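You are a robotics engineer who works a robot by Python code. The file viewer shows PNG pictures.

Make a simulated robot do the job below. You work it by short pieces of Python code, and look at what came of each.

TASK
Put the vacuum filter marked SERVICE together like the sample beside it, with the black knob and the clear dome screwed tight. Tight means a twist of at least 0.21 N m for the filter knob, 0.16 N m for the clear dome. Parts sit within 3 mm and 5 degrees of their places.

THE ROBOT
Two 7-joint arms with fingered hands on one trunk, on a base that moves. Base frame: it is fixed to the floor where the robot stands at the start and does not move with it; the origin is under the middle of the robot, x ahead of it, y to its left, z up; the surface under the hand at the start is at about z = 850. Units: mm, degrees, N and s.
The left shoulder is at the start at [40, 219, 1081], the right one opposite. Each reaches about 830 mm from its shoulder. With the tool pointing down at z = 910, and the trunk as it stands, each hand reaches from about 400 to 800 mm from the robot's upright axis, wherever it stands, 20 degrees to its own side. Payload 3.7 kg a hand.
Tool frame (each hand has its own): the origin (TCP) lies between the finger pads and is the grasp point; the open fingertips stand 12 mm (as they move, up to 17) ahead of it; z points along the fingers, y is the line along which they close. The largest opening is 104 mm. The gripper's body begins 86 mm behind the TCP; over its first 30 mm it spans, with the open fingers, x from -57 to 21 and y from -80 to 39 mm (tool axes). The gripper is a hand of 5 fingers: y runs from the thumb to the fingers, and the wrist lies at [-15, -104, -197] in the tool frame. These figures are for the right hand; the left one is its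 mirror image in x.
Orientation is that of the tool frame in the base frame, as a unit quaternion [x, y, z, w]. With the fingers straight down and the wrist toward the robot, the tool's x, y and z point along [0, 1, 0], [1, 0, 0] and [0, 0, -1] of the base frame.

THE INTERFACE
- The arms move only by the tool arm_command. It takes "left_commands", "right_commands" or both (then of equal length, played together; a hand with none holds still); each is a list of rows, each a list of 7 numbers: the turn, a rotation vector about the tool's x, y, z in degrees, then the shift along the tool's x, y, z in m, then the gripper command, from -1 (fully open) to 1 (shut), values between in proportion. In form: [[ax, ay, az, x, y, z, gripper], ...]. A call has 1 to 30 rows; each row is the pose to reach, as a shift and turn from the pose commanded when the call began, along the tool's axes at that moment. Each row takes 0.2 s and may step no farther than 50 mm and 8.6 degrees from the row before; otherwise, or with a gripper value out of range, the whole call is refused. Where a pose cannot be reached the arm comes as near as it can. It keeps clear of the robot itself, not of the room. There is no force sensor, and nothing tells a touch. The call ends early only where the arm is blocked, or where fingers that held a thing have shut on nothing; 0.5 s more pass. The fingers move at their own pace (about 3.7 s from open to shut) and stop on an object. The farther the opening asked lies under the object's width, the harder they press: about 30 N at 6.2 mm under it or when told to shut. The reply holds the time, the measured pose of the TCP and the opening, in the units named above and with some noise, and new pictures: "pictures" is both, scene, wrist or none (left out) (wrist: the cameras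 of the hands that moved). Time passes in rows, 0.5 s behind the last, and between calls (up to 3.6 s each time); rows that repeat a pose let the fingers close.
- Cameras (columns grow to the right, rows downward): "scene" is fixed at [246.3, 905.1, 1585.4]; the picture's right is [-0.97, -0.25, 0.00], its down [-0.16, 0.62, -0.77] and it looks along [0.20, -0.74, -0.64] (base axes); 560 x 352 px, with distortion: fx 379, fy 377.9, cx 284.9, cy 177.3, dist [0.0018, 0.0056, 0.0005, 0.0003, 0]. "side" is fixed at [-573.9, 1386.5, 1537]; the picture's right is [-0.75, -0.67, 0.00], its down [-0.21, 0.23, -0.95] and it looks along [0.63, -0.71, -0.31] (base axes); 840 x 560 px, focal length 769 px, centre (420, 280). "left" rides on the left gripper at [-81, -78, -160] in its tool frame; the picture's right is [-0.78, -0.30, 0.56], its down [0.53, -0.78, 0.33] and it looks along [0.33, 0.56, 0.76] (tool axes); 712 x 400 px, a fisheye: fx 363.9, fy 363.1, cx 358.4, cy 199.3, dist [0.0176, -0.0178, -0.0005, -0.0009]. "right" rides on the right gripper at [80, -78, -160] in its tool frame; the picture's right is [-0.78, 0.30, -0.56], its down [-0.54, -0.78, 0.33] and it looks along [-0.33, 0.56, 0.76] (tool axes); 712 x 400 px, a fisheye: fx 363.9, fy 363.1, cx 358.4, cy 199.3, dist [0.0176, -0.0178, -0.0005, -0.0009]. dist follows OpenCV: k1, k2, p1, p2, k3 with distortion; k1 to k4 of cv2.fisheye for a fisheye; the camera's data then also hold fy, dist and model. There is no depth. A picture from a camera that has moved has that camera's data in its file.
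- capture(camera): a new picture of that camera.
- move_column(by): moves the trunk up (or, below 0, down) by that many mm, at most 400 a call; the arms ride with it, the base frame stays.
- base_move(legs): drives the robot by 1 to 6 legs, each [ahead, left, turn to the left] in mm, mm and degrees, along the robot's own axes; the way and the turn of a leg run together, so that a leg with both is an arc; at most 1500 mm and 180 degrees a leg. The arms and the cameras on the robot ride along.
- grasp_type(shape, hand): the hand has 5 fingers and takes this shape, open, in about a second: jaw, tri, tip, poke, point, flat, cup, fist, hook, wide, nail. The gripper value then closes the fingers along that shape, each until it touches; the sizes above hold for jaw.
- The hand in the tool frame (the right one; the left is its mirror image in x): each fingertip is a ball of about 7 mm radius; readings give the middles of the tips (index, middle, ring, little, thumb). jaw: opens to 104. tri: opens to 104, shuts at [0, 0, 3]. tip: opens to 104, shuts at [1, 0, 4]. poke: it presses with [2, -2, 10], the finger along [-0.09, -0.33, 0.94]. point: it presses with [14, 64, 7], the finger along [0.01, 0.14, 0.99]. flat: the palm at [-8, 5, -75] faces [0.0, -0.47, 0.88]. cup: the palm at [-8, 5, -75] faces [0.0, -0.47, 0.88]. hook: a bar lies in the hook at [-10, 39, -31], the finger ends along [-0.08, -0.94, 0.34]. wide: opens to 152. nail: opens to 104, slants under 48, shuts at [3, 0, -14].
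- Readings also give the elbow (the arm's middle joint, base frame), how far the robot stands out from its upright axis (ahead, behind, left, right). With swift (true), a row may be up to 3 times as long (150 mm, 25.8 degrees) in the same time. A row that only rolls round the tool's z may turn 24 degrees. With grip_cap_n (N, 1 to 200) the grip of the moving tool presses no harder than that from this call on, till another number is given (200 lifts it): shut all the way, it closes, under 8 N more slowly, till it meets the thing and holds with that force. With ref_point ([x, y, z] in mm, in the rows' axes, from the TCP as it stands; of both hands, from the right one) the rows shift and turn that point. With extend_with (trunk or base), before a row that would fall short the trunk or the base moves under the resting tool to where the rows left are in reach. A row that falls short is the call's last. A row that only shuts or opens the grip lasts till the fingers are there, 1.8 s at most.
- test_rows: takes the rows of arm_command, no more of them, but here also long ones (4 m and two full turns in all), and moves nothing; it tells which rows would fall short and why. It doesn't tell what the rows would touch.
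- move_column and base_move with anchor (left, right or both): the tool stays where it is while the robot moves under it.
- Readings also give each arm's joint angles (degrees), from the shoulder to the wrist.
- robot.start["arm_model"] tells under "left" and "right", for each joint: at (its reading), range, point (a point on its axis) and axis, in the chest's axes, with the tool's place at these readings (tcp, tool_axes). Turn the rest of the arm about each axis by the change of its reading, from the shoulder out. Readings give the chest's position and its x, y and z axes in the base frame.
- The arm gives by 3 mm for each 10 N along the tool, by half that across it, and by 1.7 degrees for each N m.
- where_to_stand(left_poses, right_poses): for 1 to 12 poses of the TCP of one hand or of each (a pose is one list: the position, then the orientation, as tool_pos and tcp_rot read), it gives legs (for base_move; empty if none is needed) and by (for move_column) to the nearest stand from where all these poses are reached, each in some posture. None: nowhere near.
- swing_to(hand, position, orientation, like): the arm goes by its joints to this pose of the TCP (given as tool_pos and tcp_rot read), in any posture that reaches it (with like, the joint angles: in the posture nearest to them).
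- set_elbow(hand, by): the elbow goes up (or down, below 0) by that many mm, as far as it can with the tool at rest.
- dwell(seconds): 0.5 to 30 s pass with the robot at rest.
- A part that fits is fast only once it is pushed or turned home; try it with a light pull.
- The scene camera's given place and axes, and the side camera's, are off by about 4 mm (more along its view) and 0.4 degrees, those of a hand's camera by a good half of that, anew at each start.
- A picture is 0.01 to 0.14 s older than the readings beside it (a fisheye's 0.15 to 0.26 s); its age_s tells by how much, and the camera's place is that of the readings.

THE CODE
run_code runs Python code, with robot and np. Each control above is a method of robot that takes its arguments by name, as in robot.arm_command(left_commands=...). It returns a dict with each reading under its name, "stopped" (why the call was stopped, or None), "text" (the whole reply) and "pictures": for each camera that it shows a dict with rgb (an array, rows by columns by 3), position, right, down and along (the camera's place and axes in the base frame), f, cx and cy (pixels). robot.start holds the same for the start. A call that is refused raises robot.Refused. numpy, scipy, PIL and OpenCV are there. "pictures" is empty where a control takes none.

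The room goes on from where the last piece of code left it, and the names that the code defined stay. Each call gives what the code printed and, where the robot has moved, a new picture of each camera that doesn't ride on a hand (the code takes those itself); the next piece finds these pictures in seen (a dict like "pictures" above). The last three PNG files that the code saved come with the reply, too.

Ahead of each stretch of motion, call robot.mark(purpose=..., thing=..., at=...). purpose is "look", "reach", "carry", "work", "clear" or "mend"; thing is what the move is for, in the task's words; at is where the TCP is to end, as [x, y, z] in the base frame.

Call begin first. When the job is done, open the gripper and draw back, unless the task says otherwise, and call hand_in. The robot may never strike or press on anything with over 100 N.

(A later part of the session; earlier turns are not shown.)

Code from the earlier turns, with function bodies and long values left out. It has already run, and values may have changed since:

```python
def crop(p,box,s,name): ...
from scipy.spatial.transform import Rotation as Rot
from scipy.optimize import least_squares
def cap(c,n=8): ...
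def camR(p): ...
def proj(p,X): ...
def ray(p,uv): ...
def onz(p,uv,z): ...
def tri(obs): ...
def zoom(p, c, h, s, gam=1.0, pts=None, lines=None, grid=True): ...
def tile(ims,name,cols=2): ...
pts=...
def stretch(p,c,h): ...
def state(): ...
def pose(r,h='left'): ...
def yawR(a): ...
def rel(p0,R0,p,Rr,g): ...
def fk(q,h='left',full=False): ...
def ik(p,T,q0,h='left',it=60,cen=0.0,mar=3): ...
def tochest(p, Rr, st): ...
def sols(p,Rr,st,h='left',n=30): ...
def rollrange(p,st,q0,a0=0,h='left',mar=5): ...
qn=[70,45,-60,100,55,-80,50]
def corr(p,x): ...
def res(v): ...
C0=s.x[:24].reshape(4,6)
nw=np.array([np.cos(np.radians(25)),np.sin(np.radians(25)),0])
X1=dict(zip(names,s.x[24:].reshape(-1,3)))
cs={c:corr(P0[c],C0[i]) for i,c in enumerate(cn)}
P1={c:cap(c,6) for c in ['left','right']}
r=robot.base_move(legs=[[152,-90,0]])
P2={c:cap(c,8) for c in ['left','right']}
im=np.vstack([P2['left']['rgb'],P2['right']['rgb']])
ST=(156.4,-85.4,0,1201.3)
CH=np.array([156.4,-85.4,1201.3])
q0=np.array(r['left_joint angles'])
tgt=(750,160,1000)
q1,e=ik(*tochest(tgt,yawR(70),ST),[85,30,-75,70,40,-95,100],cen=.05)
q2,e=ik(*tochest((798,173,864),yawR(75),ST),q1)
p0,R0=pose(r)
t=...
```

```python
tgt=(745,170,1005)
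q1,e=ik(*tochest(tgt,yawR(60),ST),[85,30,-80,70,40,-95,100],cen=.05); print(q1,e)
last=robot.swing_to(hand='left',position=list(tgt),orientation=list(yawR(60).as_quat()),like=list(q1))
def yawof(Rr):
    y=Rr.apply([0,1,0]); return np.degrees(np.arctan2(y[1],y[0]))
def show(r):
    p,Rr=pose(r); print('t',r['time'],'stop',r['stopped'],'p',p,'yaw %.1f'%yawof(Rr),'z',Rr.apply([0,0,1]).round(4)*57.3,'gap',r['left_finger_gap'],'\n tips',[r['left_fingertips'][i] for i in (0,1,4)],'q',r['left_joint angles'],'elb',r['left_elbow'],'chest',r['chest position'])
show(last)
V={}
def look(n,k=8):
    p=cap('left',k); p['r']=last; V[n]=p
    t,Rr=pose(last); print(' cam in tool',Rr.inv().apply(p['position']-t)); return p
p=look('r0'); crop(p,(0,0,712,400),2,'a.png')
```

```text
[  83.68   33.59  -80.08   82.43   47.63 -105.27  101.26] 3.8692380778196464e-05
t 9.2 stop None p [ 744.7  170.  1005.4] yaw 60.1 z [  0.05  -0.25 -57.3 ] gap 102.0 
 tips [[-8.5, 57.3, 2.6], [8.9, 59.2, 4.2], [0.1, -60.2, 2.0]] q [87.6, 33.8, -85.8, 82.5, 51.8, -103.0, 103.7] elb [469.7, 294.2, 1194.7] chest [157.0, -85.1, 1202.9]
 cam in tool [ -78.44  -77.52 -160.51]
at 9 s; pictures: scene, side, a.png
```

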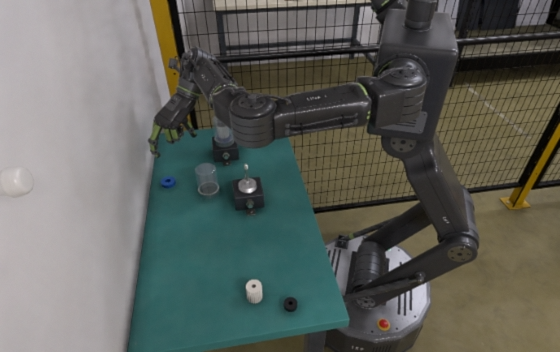

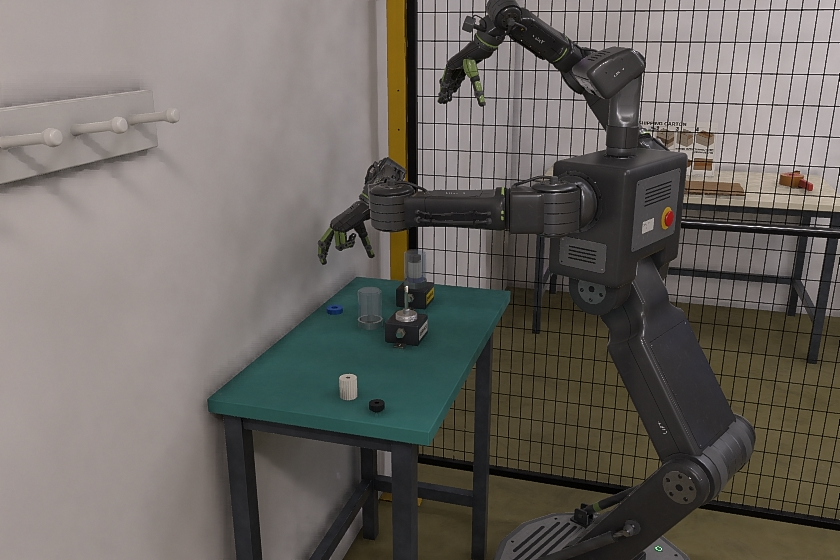

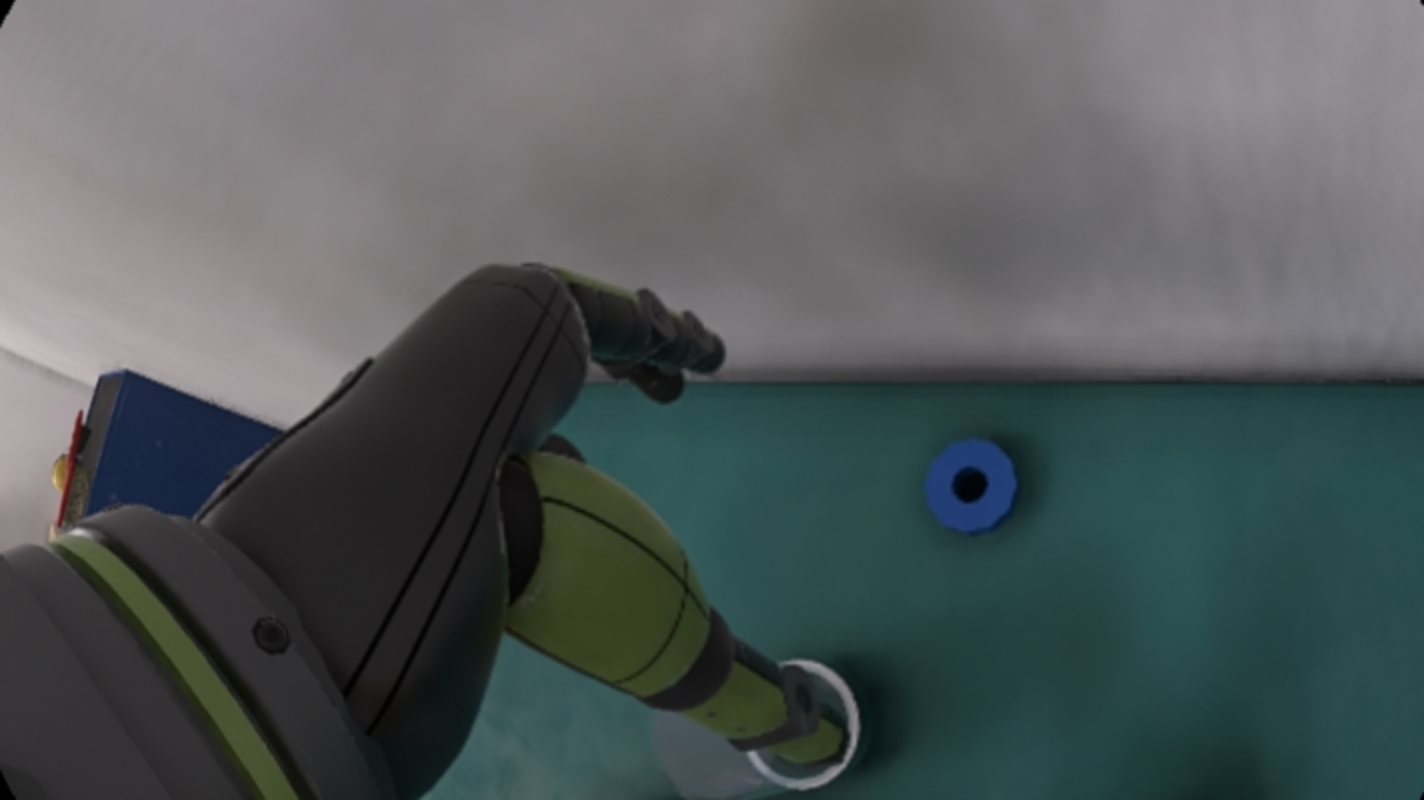

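```python
from scipy.ndimage import map_coordinates, gaussian_filter1d
def circ(c,r,ang=None,Rr=None):
    a=np.radians(np.arange(0,361,5) if ang is None else ang); X=np.stack([r*np.cos(a),r*np.sin(a),0*a],1)
    if Rr is not None: X=Rr.apply(X)
    return X+np.array(c,float)
def edges(p,uv,nrm,w=3.):
    img=p['rgb'].astype(float); t=np.arange(-w-1,w+1.01,.1); out=[];st=[]
    for u,n in zip(uv,nrm):
        xy=u+t[:,None]*n
        pr=np.stack([map_coordinates(img[...,k],[xy[:,1],xy[:,0]],order=1,mode='nearest') for k in range(3)],1)
        g=np.linalg.norm(gaussian_filter1d(pr,6,axis=0,order=1,mode='nearest'),axis=1)*10
        i=10+np.argmax(g[10:-10]); out.append(xy[i]); st.append(g[i] if 10<i<len(t)-11 else 0)
    return np.array(out),np.array(st)
def cedges(p,c,r,ang,w=3.,th=2.):
    uv=proj(p,circ(c,r,ang)); tg=proj(p,circ(c,r,ang+1))-uv; n=np.stack([tg[:,1],-tg[:,0]],1); n/=np.linalg.norm(n,axis=1)[:,None]
    e,s=edges(p,uv,n,w); return e[s>th]
def fitc(p,c,r,ang=None,w=3.,fixr=False,th=2.):
    ang=np.arange(0,360,6.) if ang is None else np.array(ang,float); c=np.array(c,float)
    for ww in (w,min(w,2),min(w,1.5)):
        e=cedges(p,c,r,ang,ww,th); X=np.array([onz(p,u,c[2])[:2] for u in e])
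        s=least_squares(lambda v:np.linalg.norm(X-v[:2],axis=1)-(r if fixr else v[2]),[c[0],c[1],r],loss='soft_l1',f_scale=.3)
        c[:2]=s.x[:2]; r=r if fixr else s.x[2]
    return c,r,e,np.abs(s.fun).mean()
p=V['r0']
for z in (860,863):
    c=onz(p,(485,242.5),z)
    a=fitc(p,c,20); b=fitc(p,c,7.5); print(a[0],a[1],a[3],b[0],b[1],b[3])
print('edge',onz(p,(400,190.5),850)@nw,onz(p,(600,190.5),850)@nw, a[0]@nw)
tile([zoom(p,(485,243),32,10,.7,pts=np.vstack([a[2],b[2]])),zoom(seen['scene'],(178,110),52,6,.6),zoom(seen['side'],(355,225),50,6,.6),zoom(seen['side'],(480,55),55,6,.6)],'a.png')
for PP in (P1,P2):
    for cn_ in PP:
        try:
            a=fitc(PP[cn_],(798,173,861),20,w=3); print(cn_,a[0],a[1])
        except Exception as ex: print('x')
```

```text
[796.19 174.78 860.  ] 20.766550177430656 0.2493466956865148 [796.11 174.75 860.  ] 7.974773109234819 0.14340295308517467
[795.97 173.69 863.  ] 20.56091346339694 0.24833122042929437 [795.89 173.67 863.  ] 7.892633337274 0.1436342733098383
edge 847.4006183383992 847.4980046271617 794.7972986666539
left [798.88 172.43 861.  ] 20.625902346403024
right [796.62 174.05 861.  ] 20.38641000133755
left [798.6  170.76 861.  ] 20.688167624111745
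right [796.49 172.25 861.  ] 20.352366680147277
at 9 s; pictures: a.png
```

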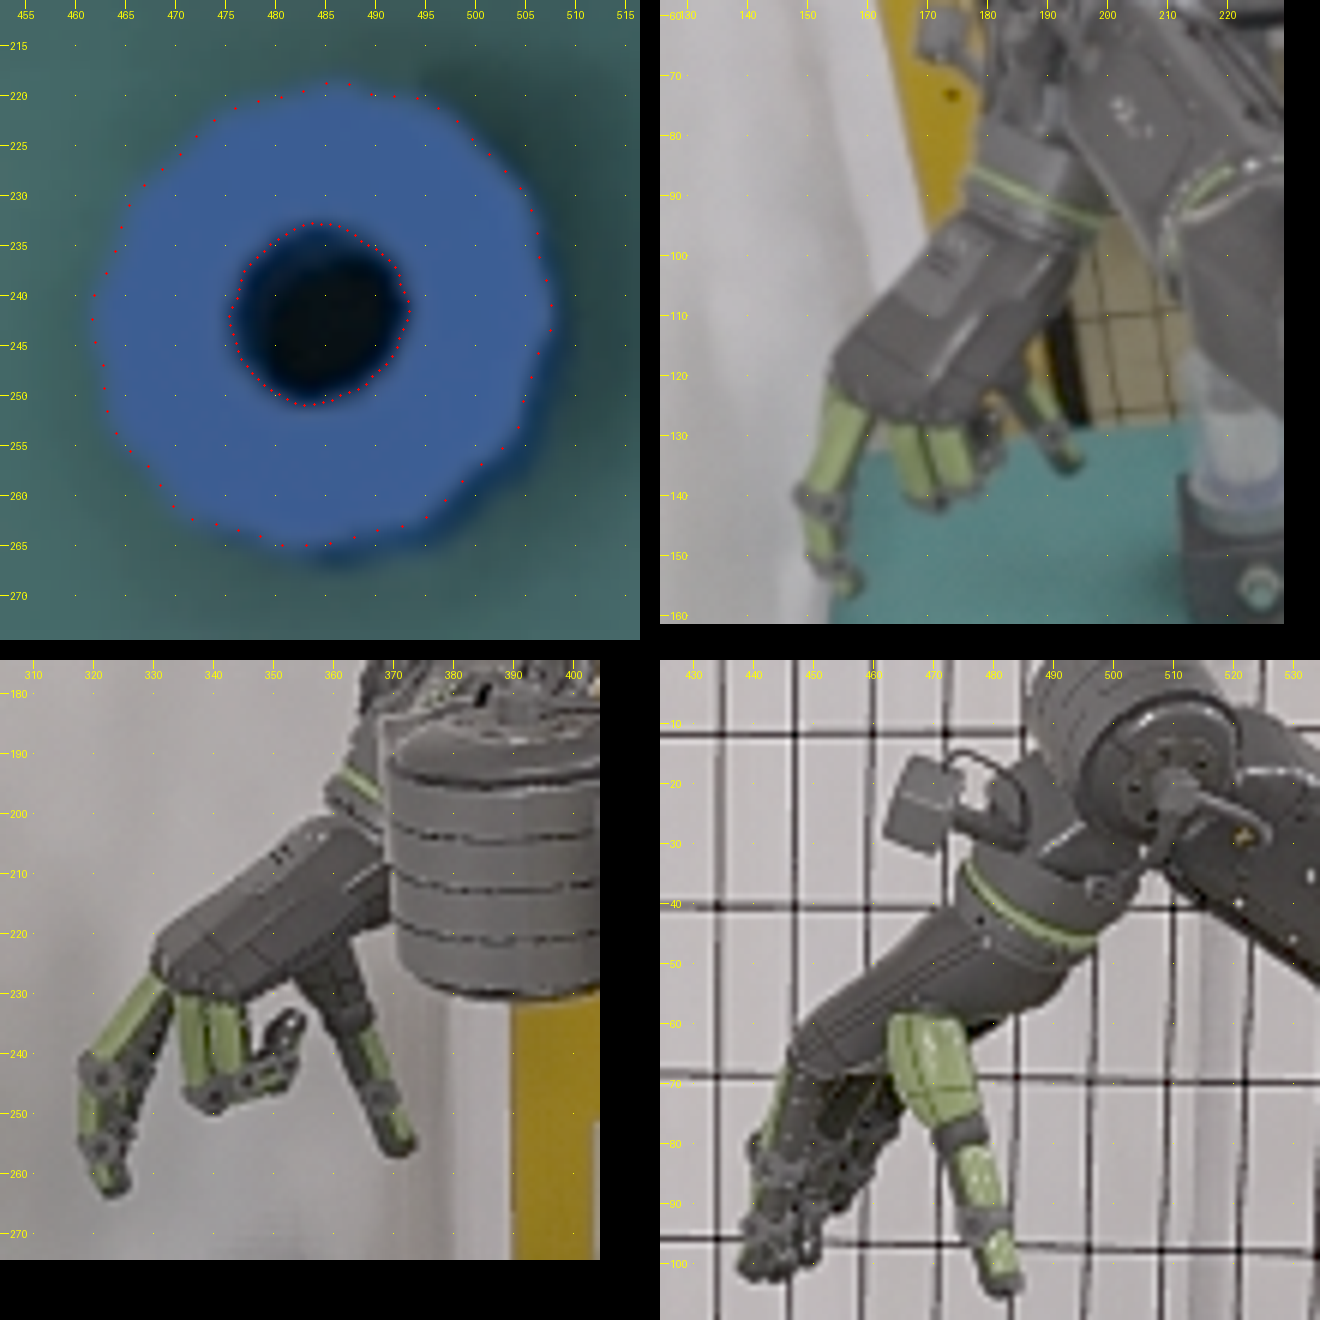

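```python
from scipy.interpolate import PchipInterpolator
cmd=dict(p=np.array(tgt,float),R=yawR(60),g=-1.,yaw=60.)
G=lambda mm: float(np.clip(1-mm/52.,-1,1))
def plan(wps,v=35.,w=7.5,ease=True,gn=None):
    # wps: list of (pos,yaw,g); a smooth path through them
    K=np.array([np.r_[cmd['p'],cmd['yaw'],cmd['g']]]+[np.r_[np.array(a,float),b,c] for a,b,c in wps])
    d=np.diff(K,axis=0); s=np.r_[0,np.cumsum(np.maximum(np.maximum(np.linalg.norm(d[:,:3],axis=1)/v,np.abs(d[:,3])/w),1e-3))]
    f=PchipInterpolator(s,K); n=max(1,int(np.ceil(s[-1])))
    while True:
        wt=np.ones(n)
        if ease and n>=4: wt[0]=.55; wt[-1]=.4; wt[-2]=.8
        Q=f(np.r_[0,np.cumsum(wt)]/wt.sum()*s[-1]); dd=np.diff(Q,axis=0)
        if np.linalg.norm(dd[:,:3],axis=1).max()<=min(49,v*1.25) and np.abs(dd[:,3]).max()<=w*1.1: break
        n+=1
    Q=Q[1:]
    if gn is not None: Q[:,4]=gn
    return Q
TILT=Rot.identity()
def rows(Q): return [rel(cmd['p'],cmd['R'],q[:3],yawR(q[3])*TILT,float(np.clip(q[4],-1,1))) for q in Q]
def run(Q,test=True,**kw):
    global last
    rw=rows(Q)
    if test:
        t=robot.test_rows(left_commands=rw)
        if 'every row is in reach' not in t['text']: print('NOT RUN',t['text']); return False
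    last=robot.arm_command(left_commands=rw,**kw); q=Q[-1]
    cmd.update(p=np.array(q[:3]),R=yawR(q[3])*TILT,g=float(q[4]),yaw=float(q[3])); show(last)
    ex=[l for l in last['text'].split('\n') if not l.startswith(('time','left_','right_','trunk','robot x','stands','chest'))]
    if ex: print(ex)
    return last['stopped'] is None
Q=plan([((789,171,905),78,G(57))],v=15,w=5,gn=G(57)); print(len(Q))
print(robot.test_rows(left_commands=rows(np.vstack([Q,[796,174,862,78,0]])))['text'])
run(Q)
p=look('r1'); crop(p,(0,0,712,400),2,'a.png')
```

```text
8
every row is in reach
left fingertips at the last pose, as now bent (base frame): [[816.0, 229.0, 859.0], [800.0, 234.0, 858.0], [770.0, 172.0, 917.0], [759.0, 174.0, 924.0], [784.0, 115.0, 860.0]]
t 11.2 stop None p [788.8 171.  905.9] yaw 78.1 z [  0.09  -0.24 -57.3 ] gap 55.9 
 tips [[-8.8, 35.1, 4.4], [9.0, 35.3, 4.4], [0.6, -36.0, 3.1]] q [78.5, 18.2, -86.1, 50.9, 46.9, -96.8, 111.1] elb [496.3, 214.3, 1144.3] chest [157.4, -85.6, 1202.9]
["left joints allow a turn about the tool's z of: [150.0, -20.0]"]
 cam in tool [ -79.49  -76.99 -159.02]
at 11 s; pictures: scene, side, a.png
```

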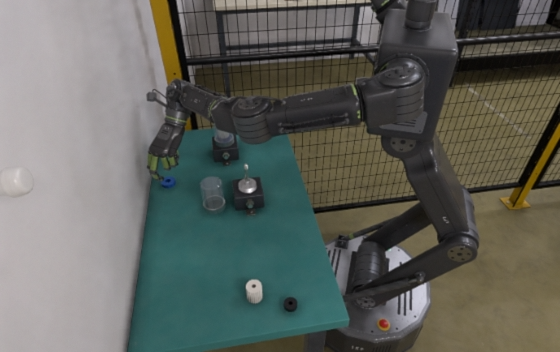

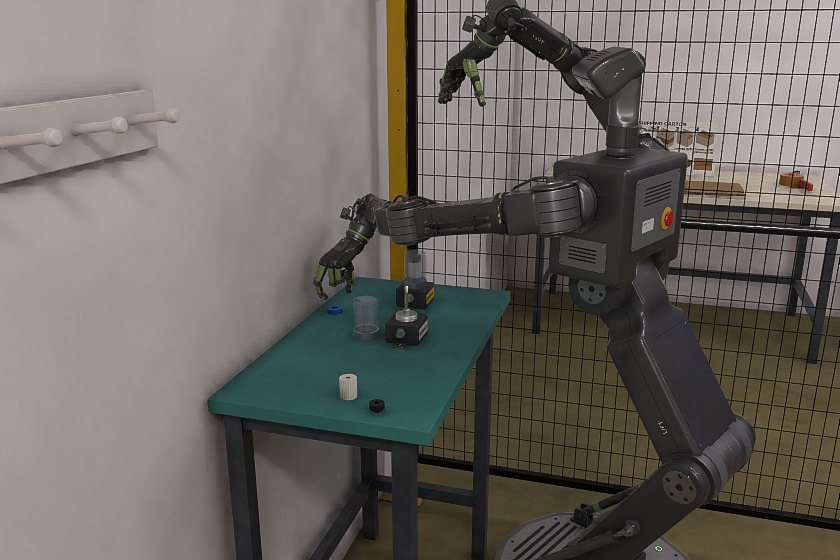

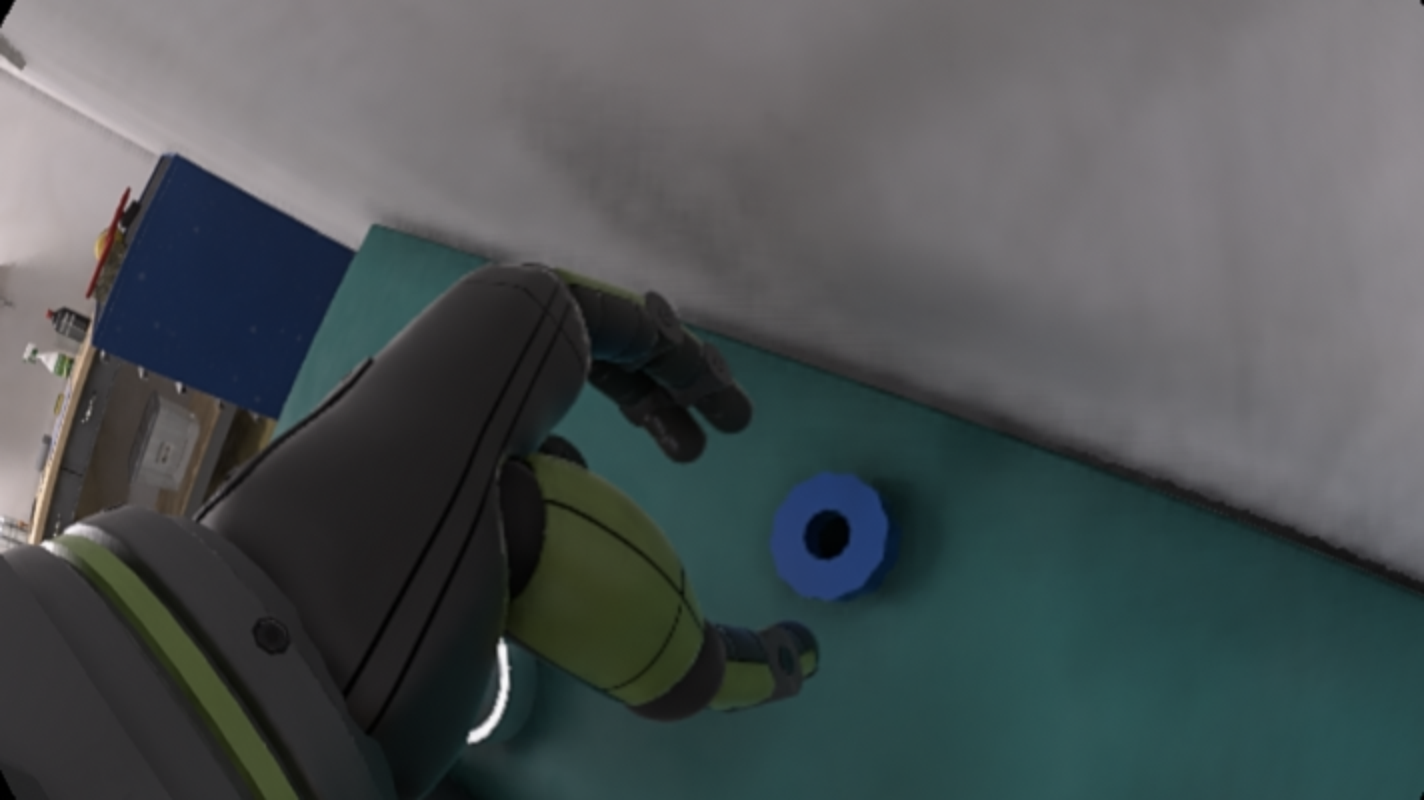

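```python
S1=corr(cap('scene',8),C0[0]); D1=corr(cap('side',8),C0[1]); R1=cap('right',8)
p=V['r1']
for z in (858,861,864):
    c=onz(p,(413.5,267.5),z)
    a=fitc(p,c,20.5); b=fitc(p,c,8); print(a[0],a[1],a[3],b[0],b[1],b[3])
t,Rr=pose(last); tips=t+Rr.apply(np.array(last['left_fingertips']))
tile([zoom(p,(385,265),(80,80),5,.6,pts=np.vstack([a[2],b[2],proj(p,tips)])),zoom(S1,(205,185),66,6,.7),zoom(D1,(370,300),66,6,.7),zoom(R1,(130,220),100,4,.7)],'a.png')
```

```text
[797.23 174.85 858.  ] 20.610283519711842 0.2535185737878266 [797.23 174.93 858.  ] 8.090235467259314 0.09574593540384939
[798.   173.48 861.  ] 20.312873862190667 0.2506413821515937 [797.99 173.55 861.  ] 7.971136578719326 0.0920151441293156
[798.77 172.1  864.  ] 20.015352938703703 0.24354359696606784 [798.76 172.18 864.  ] 7.853402843648319 0.09192446912586089
at 11 s; pictures: a.png
```

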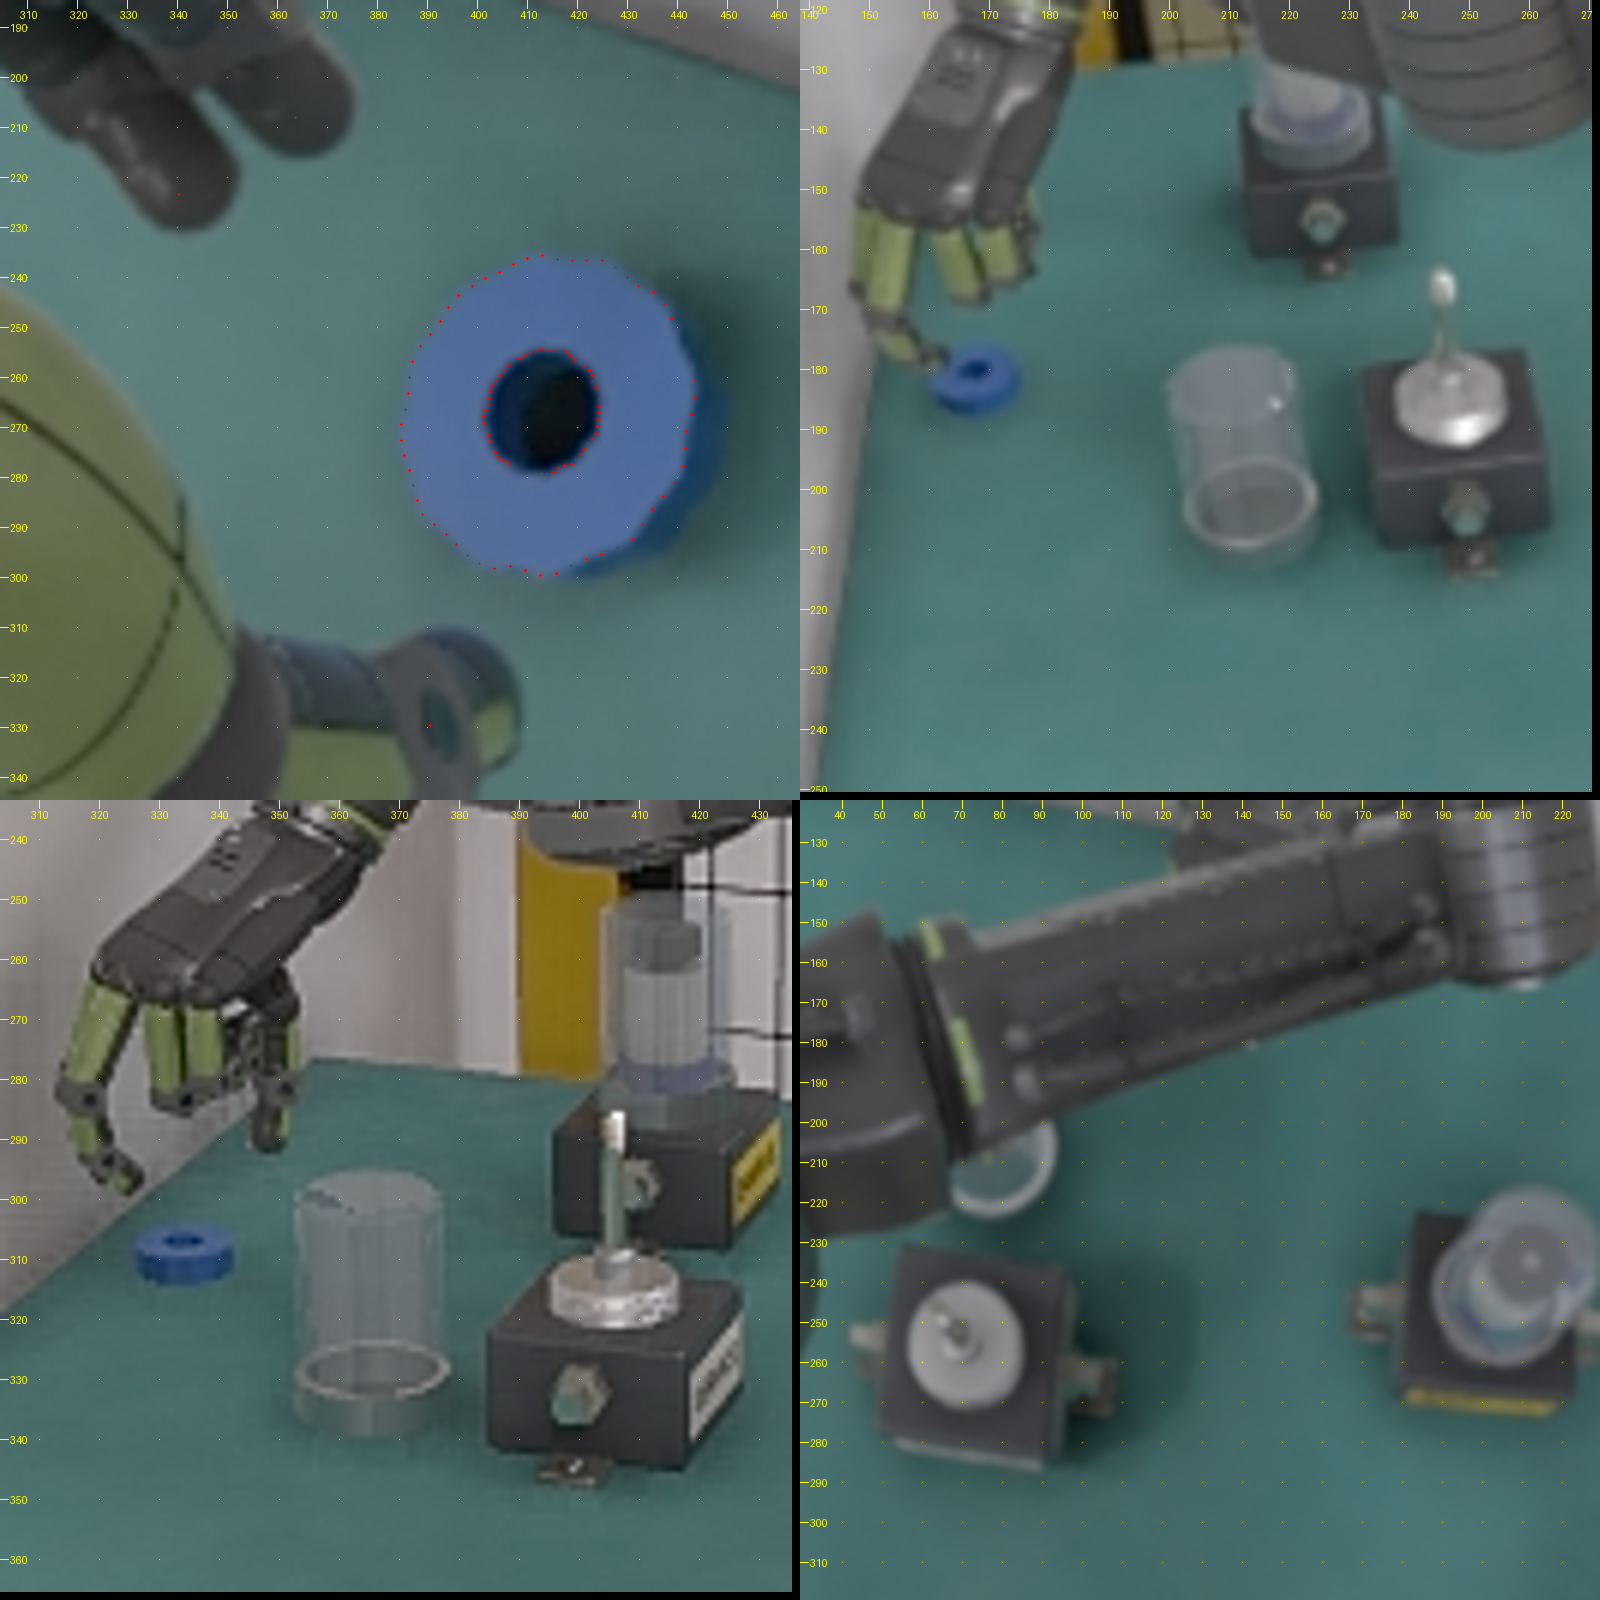

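```python
print('dome',tri([(S1,(210.3,182.5)),(D1,(365,299)) ]),tri([(S1,(213.3,202.3)),(D1,(365.5,328.7)),(R1,(80,209))]))
x,e=tri([(S1,(149.5,166.5)),(D1,(316,281.5)),(V['r1'],(325,160))]); print('PIP',x,e,x@nw,Rr.inv().apply(x-t))
obs=[(cs[p['name']],uv) for p,uv in pts['ringtop']]
for p in [P1['left'],P1['right'],P2['left'],P2['right'],V['r0'],V['r1']]:
    b=fitc(p,(797.5,173.5,861),8,w=2.5); obs.append((p,proj(p,b[0])[0]))
print(tri(obs)); print(tri([o for o in obs if o[0]['name']=='left']))
p=V['r1']; c=np.array([797.7,174,860])
tile([zoom(p,(415,268),40,10,.5,lines=[proj(p,circ(c,20.4)),proj(p,circ(c-[0,0,10],20.4)),proj(p,circ(c-[0,0,10],8))]),zoom(D1,(334,309),16,24,.7,lines=[proj(D1,circ(X1['ringtop'],20.4)),proj(D1,circ(X1['ringtop']-[0,0,10],20.4))])],'a.png')
```

```text
dome (array([626.53, 229.7 , 937.07]), array([ 0.1, -0.1, -0.1,  0.1])) (array([628.28, 224.72, 860.35]), array([ 0.7, -0.2,  1.2,  0.7,  0. , -1.5]))
PIP [812.56 215.7  938.09] [-0.2  1.1 -0.1 -1.2  0.   0.1] 827.5926196348852 [-14.08  48.53 -32.34]
(array([797.28, 173.52, 860.92]), array([-0.1,  0.2,  0.1, -0.2, -0.2,  0.3, -0.3, -0.3, -0.1,  0.6,  0.5, -0.3, -0.7,  1.2, -0.3, -0.7,  1.6, -0.7, -0.8,  0.8]))
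(array([797.39, 173.5 , 861.29]), array([-0.3,  0.1, -0.2,  0.5, -0.8,  1.1,  1.5, -0.9, -0.9,  0.6]))
at 11 s; pictures: a.png
```

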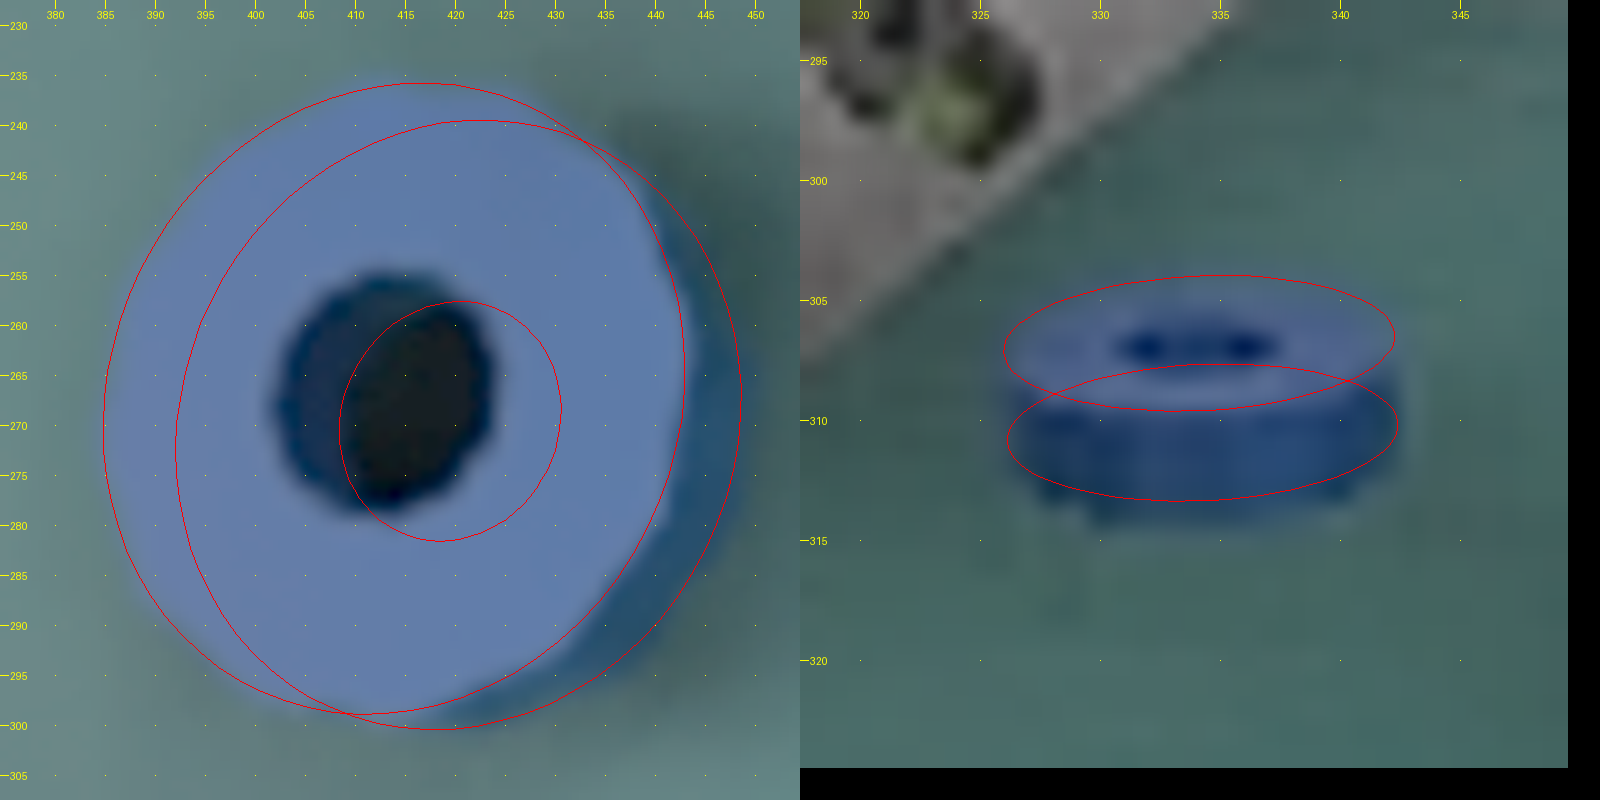

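```python
Q=plan([((796,173,880),78,G(55)),((797,173.3,860.7),78,G(54))],v=10)
run(Q)
p=look('r2')
t,Rr=pose(last); tips=t+Rr.apply(np.array(last['left_fingertips']))
b=fitc(p,(797.5,173.5,861),8,w=4); print(b[0],b[1],b[3],'in tool',Rr.inv().apply(b[0]-t))
tile([zoom(p,(365,262),(80,80),6,.6,pts=np.vstack([b[2],proj(p,tips)]))],'a.png',1)
```

```text
t 12.6 stop None p [797.1 173.3 861.5] yaw 78.1 z [  0.22  -0.14 -57.3 ] gap 54.6 
 tips [[-9.6, 33.8, 3.7], [8.7, 33.7, 5.2], [-0.4, -35.3, 2.8]] q [74.7, 14.0, -86.3, 41.5, 44.7, -90.2, 109.7] elb [496.7, 188.4, 1120.6] chest [156.2, -85.3, 1202.8]
["left joints allow a turn about the tool's z of: [140.0, -10.0]"]
 cam in tool [ -79.84  -77.45 -159.75]
[797.74 173.79 861.  ] 8.026846025352707 0.09782097033978784 in tool [-0.52  0.62  0.5 ]
at 13 s; pictures: scene, side, a.png
```

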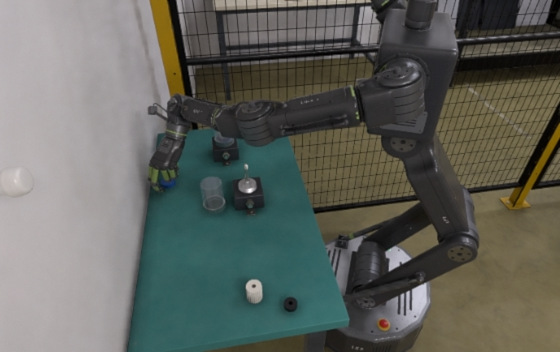

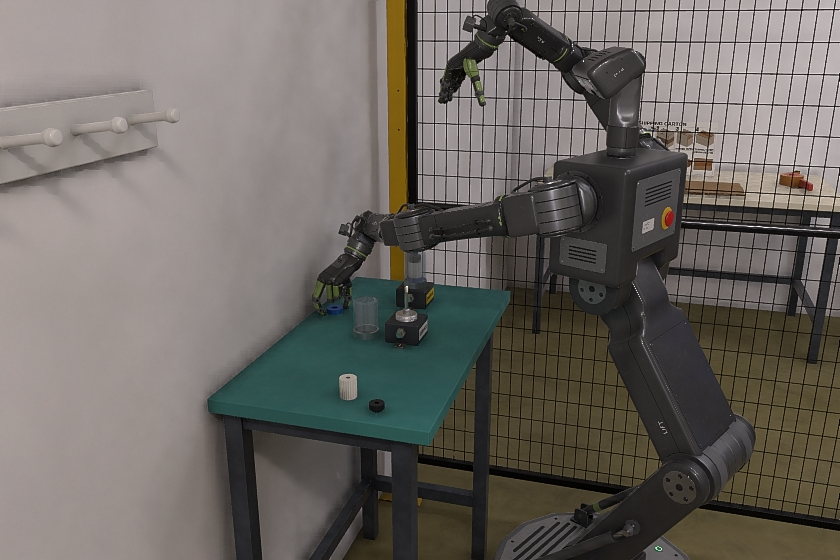

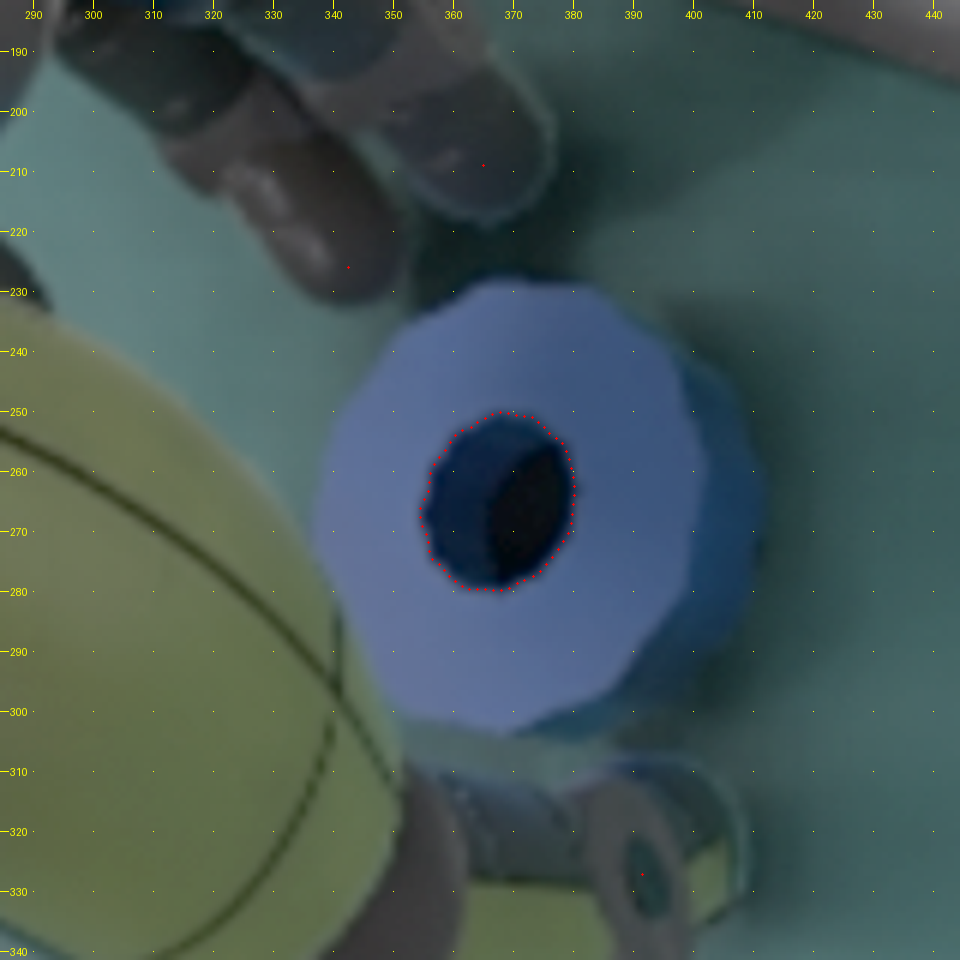

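```python
def grip(g,n=1,**kw):
    Q=np.array([np.r_[cmd['p'],cmd['yaw'],g]]*n); return run(Q,test=False,**kw)
grip(1,1,grip_cap_n=12)
p=look('r3')
t,Rr=pose(last); tips=t+Rr.apply(np.array(last['left_fingertips']))
tile([zoom(p,(365,262),(80,80),6,.6,pts=proj(p,tips))],'a.png',1)
```

```text
t 14.5 stop None p [797.4 173.5 861.6] yaw 78.1 z [  0.21  -0.25 -57.3 ] gap 33.6 
 tips [[-9.1, 22.0, 4.2], [8.9, 22.9, 4.4], [-0.7, -25.9, 2.2]] q [74.7, 14.0, -86.3, 41.4, 44.7, -90.2, 109.6] elb [496.7, 188.4, 1120.6] chest [156.2, -85.1, 1202.8]
["left joints allow a turn about the tool's z of: [140.0, -10.0]"]
 cam in tool [ -79.91  -77.45 -159.68]
at 15 s; pictures: scene, side, a.png
```

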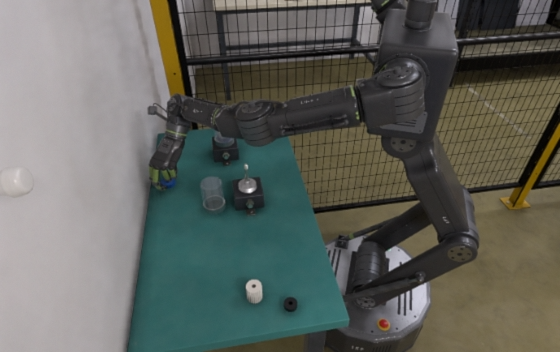

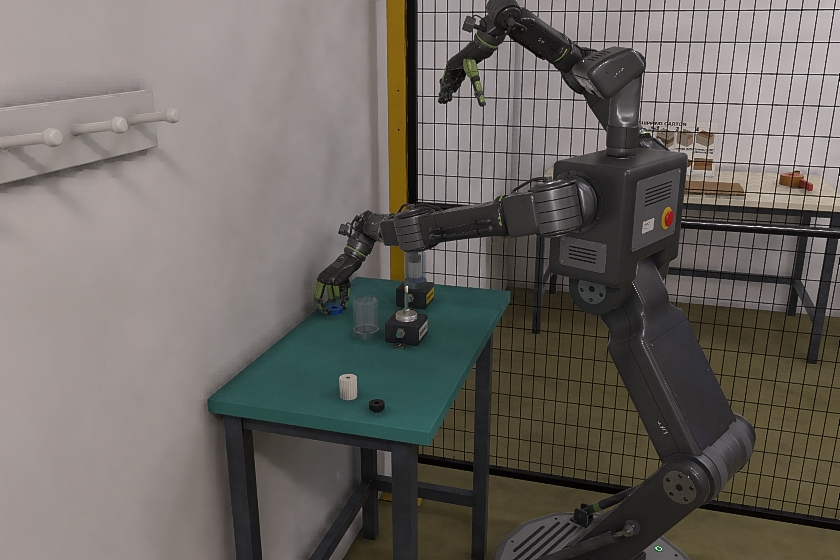

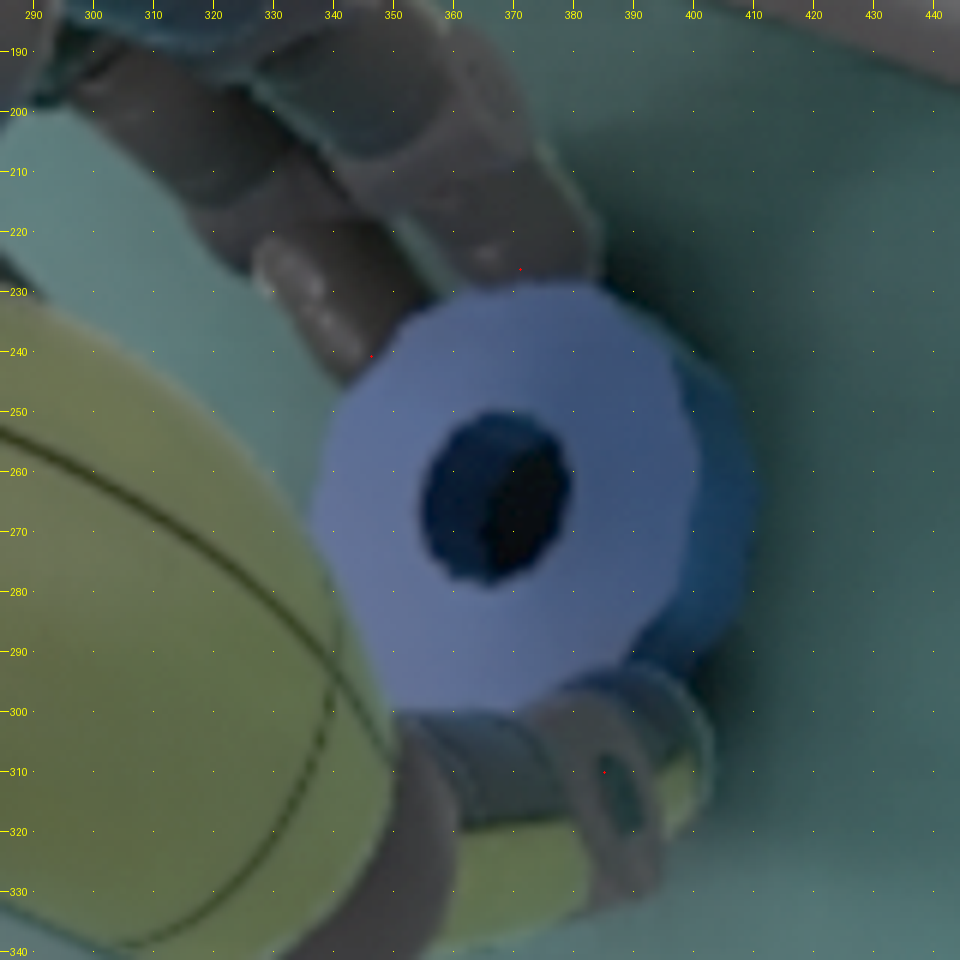

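```python
robot.mark(purpose='carry',thing='blue ring onto the stud of the SERVICE filter',at=[545,179,922])
Q=plan([((793,172,890),77,1),((725,165,1000),50,1),((620,172,1040),10,1),((545,179,1030),-12,1)],v=30,w=7)
print(len(Q))
print(robot.test_rows(left_commands=rows(np.vstack([Q,[545,179,922,-12,1]])))['text'])
run(Q)
p=look('s0'); crop(p,(0,0,712,400),2,'b.png')
tile([zoom(p,(410,280),(110,80),6,.6)],'a.png',1)
```

```text
16
every row is in reach
left fingertips at the last pose, as now bent (base frame): [[565.0, 166.0, 918.0], [569.0, 183.0, 918.0], [543.0, 205.0, 982.0], [546.0, 216.0, 988.0], [520.0, 184.0, 919.0]]
t 18.2 stop None p [ 544.2  179.7 1029.9] yaw -12.1 z [  0.    0.  -57.3] gap 32.6 
 tips [[-9.1, 22.0, 4.2], [8.9, 22.9, 4.4], [-0.2, -26.8, 3.1]] q [87.0, 81.1, -80.6, 136.5, 67.8, -68.5, 47.5] elb [263.1, 442.4, 1200.2] chest [155.0, -83.8, 1202.3]
["left joints allow a turn about the tool's z of: [220.0, -120.0]"]
 cam in tool [ -79.23  -78.65 -159.1 ]
at 18 s; pictures: scene, side, b.png, a.png
```

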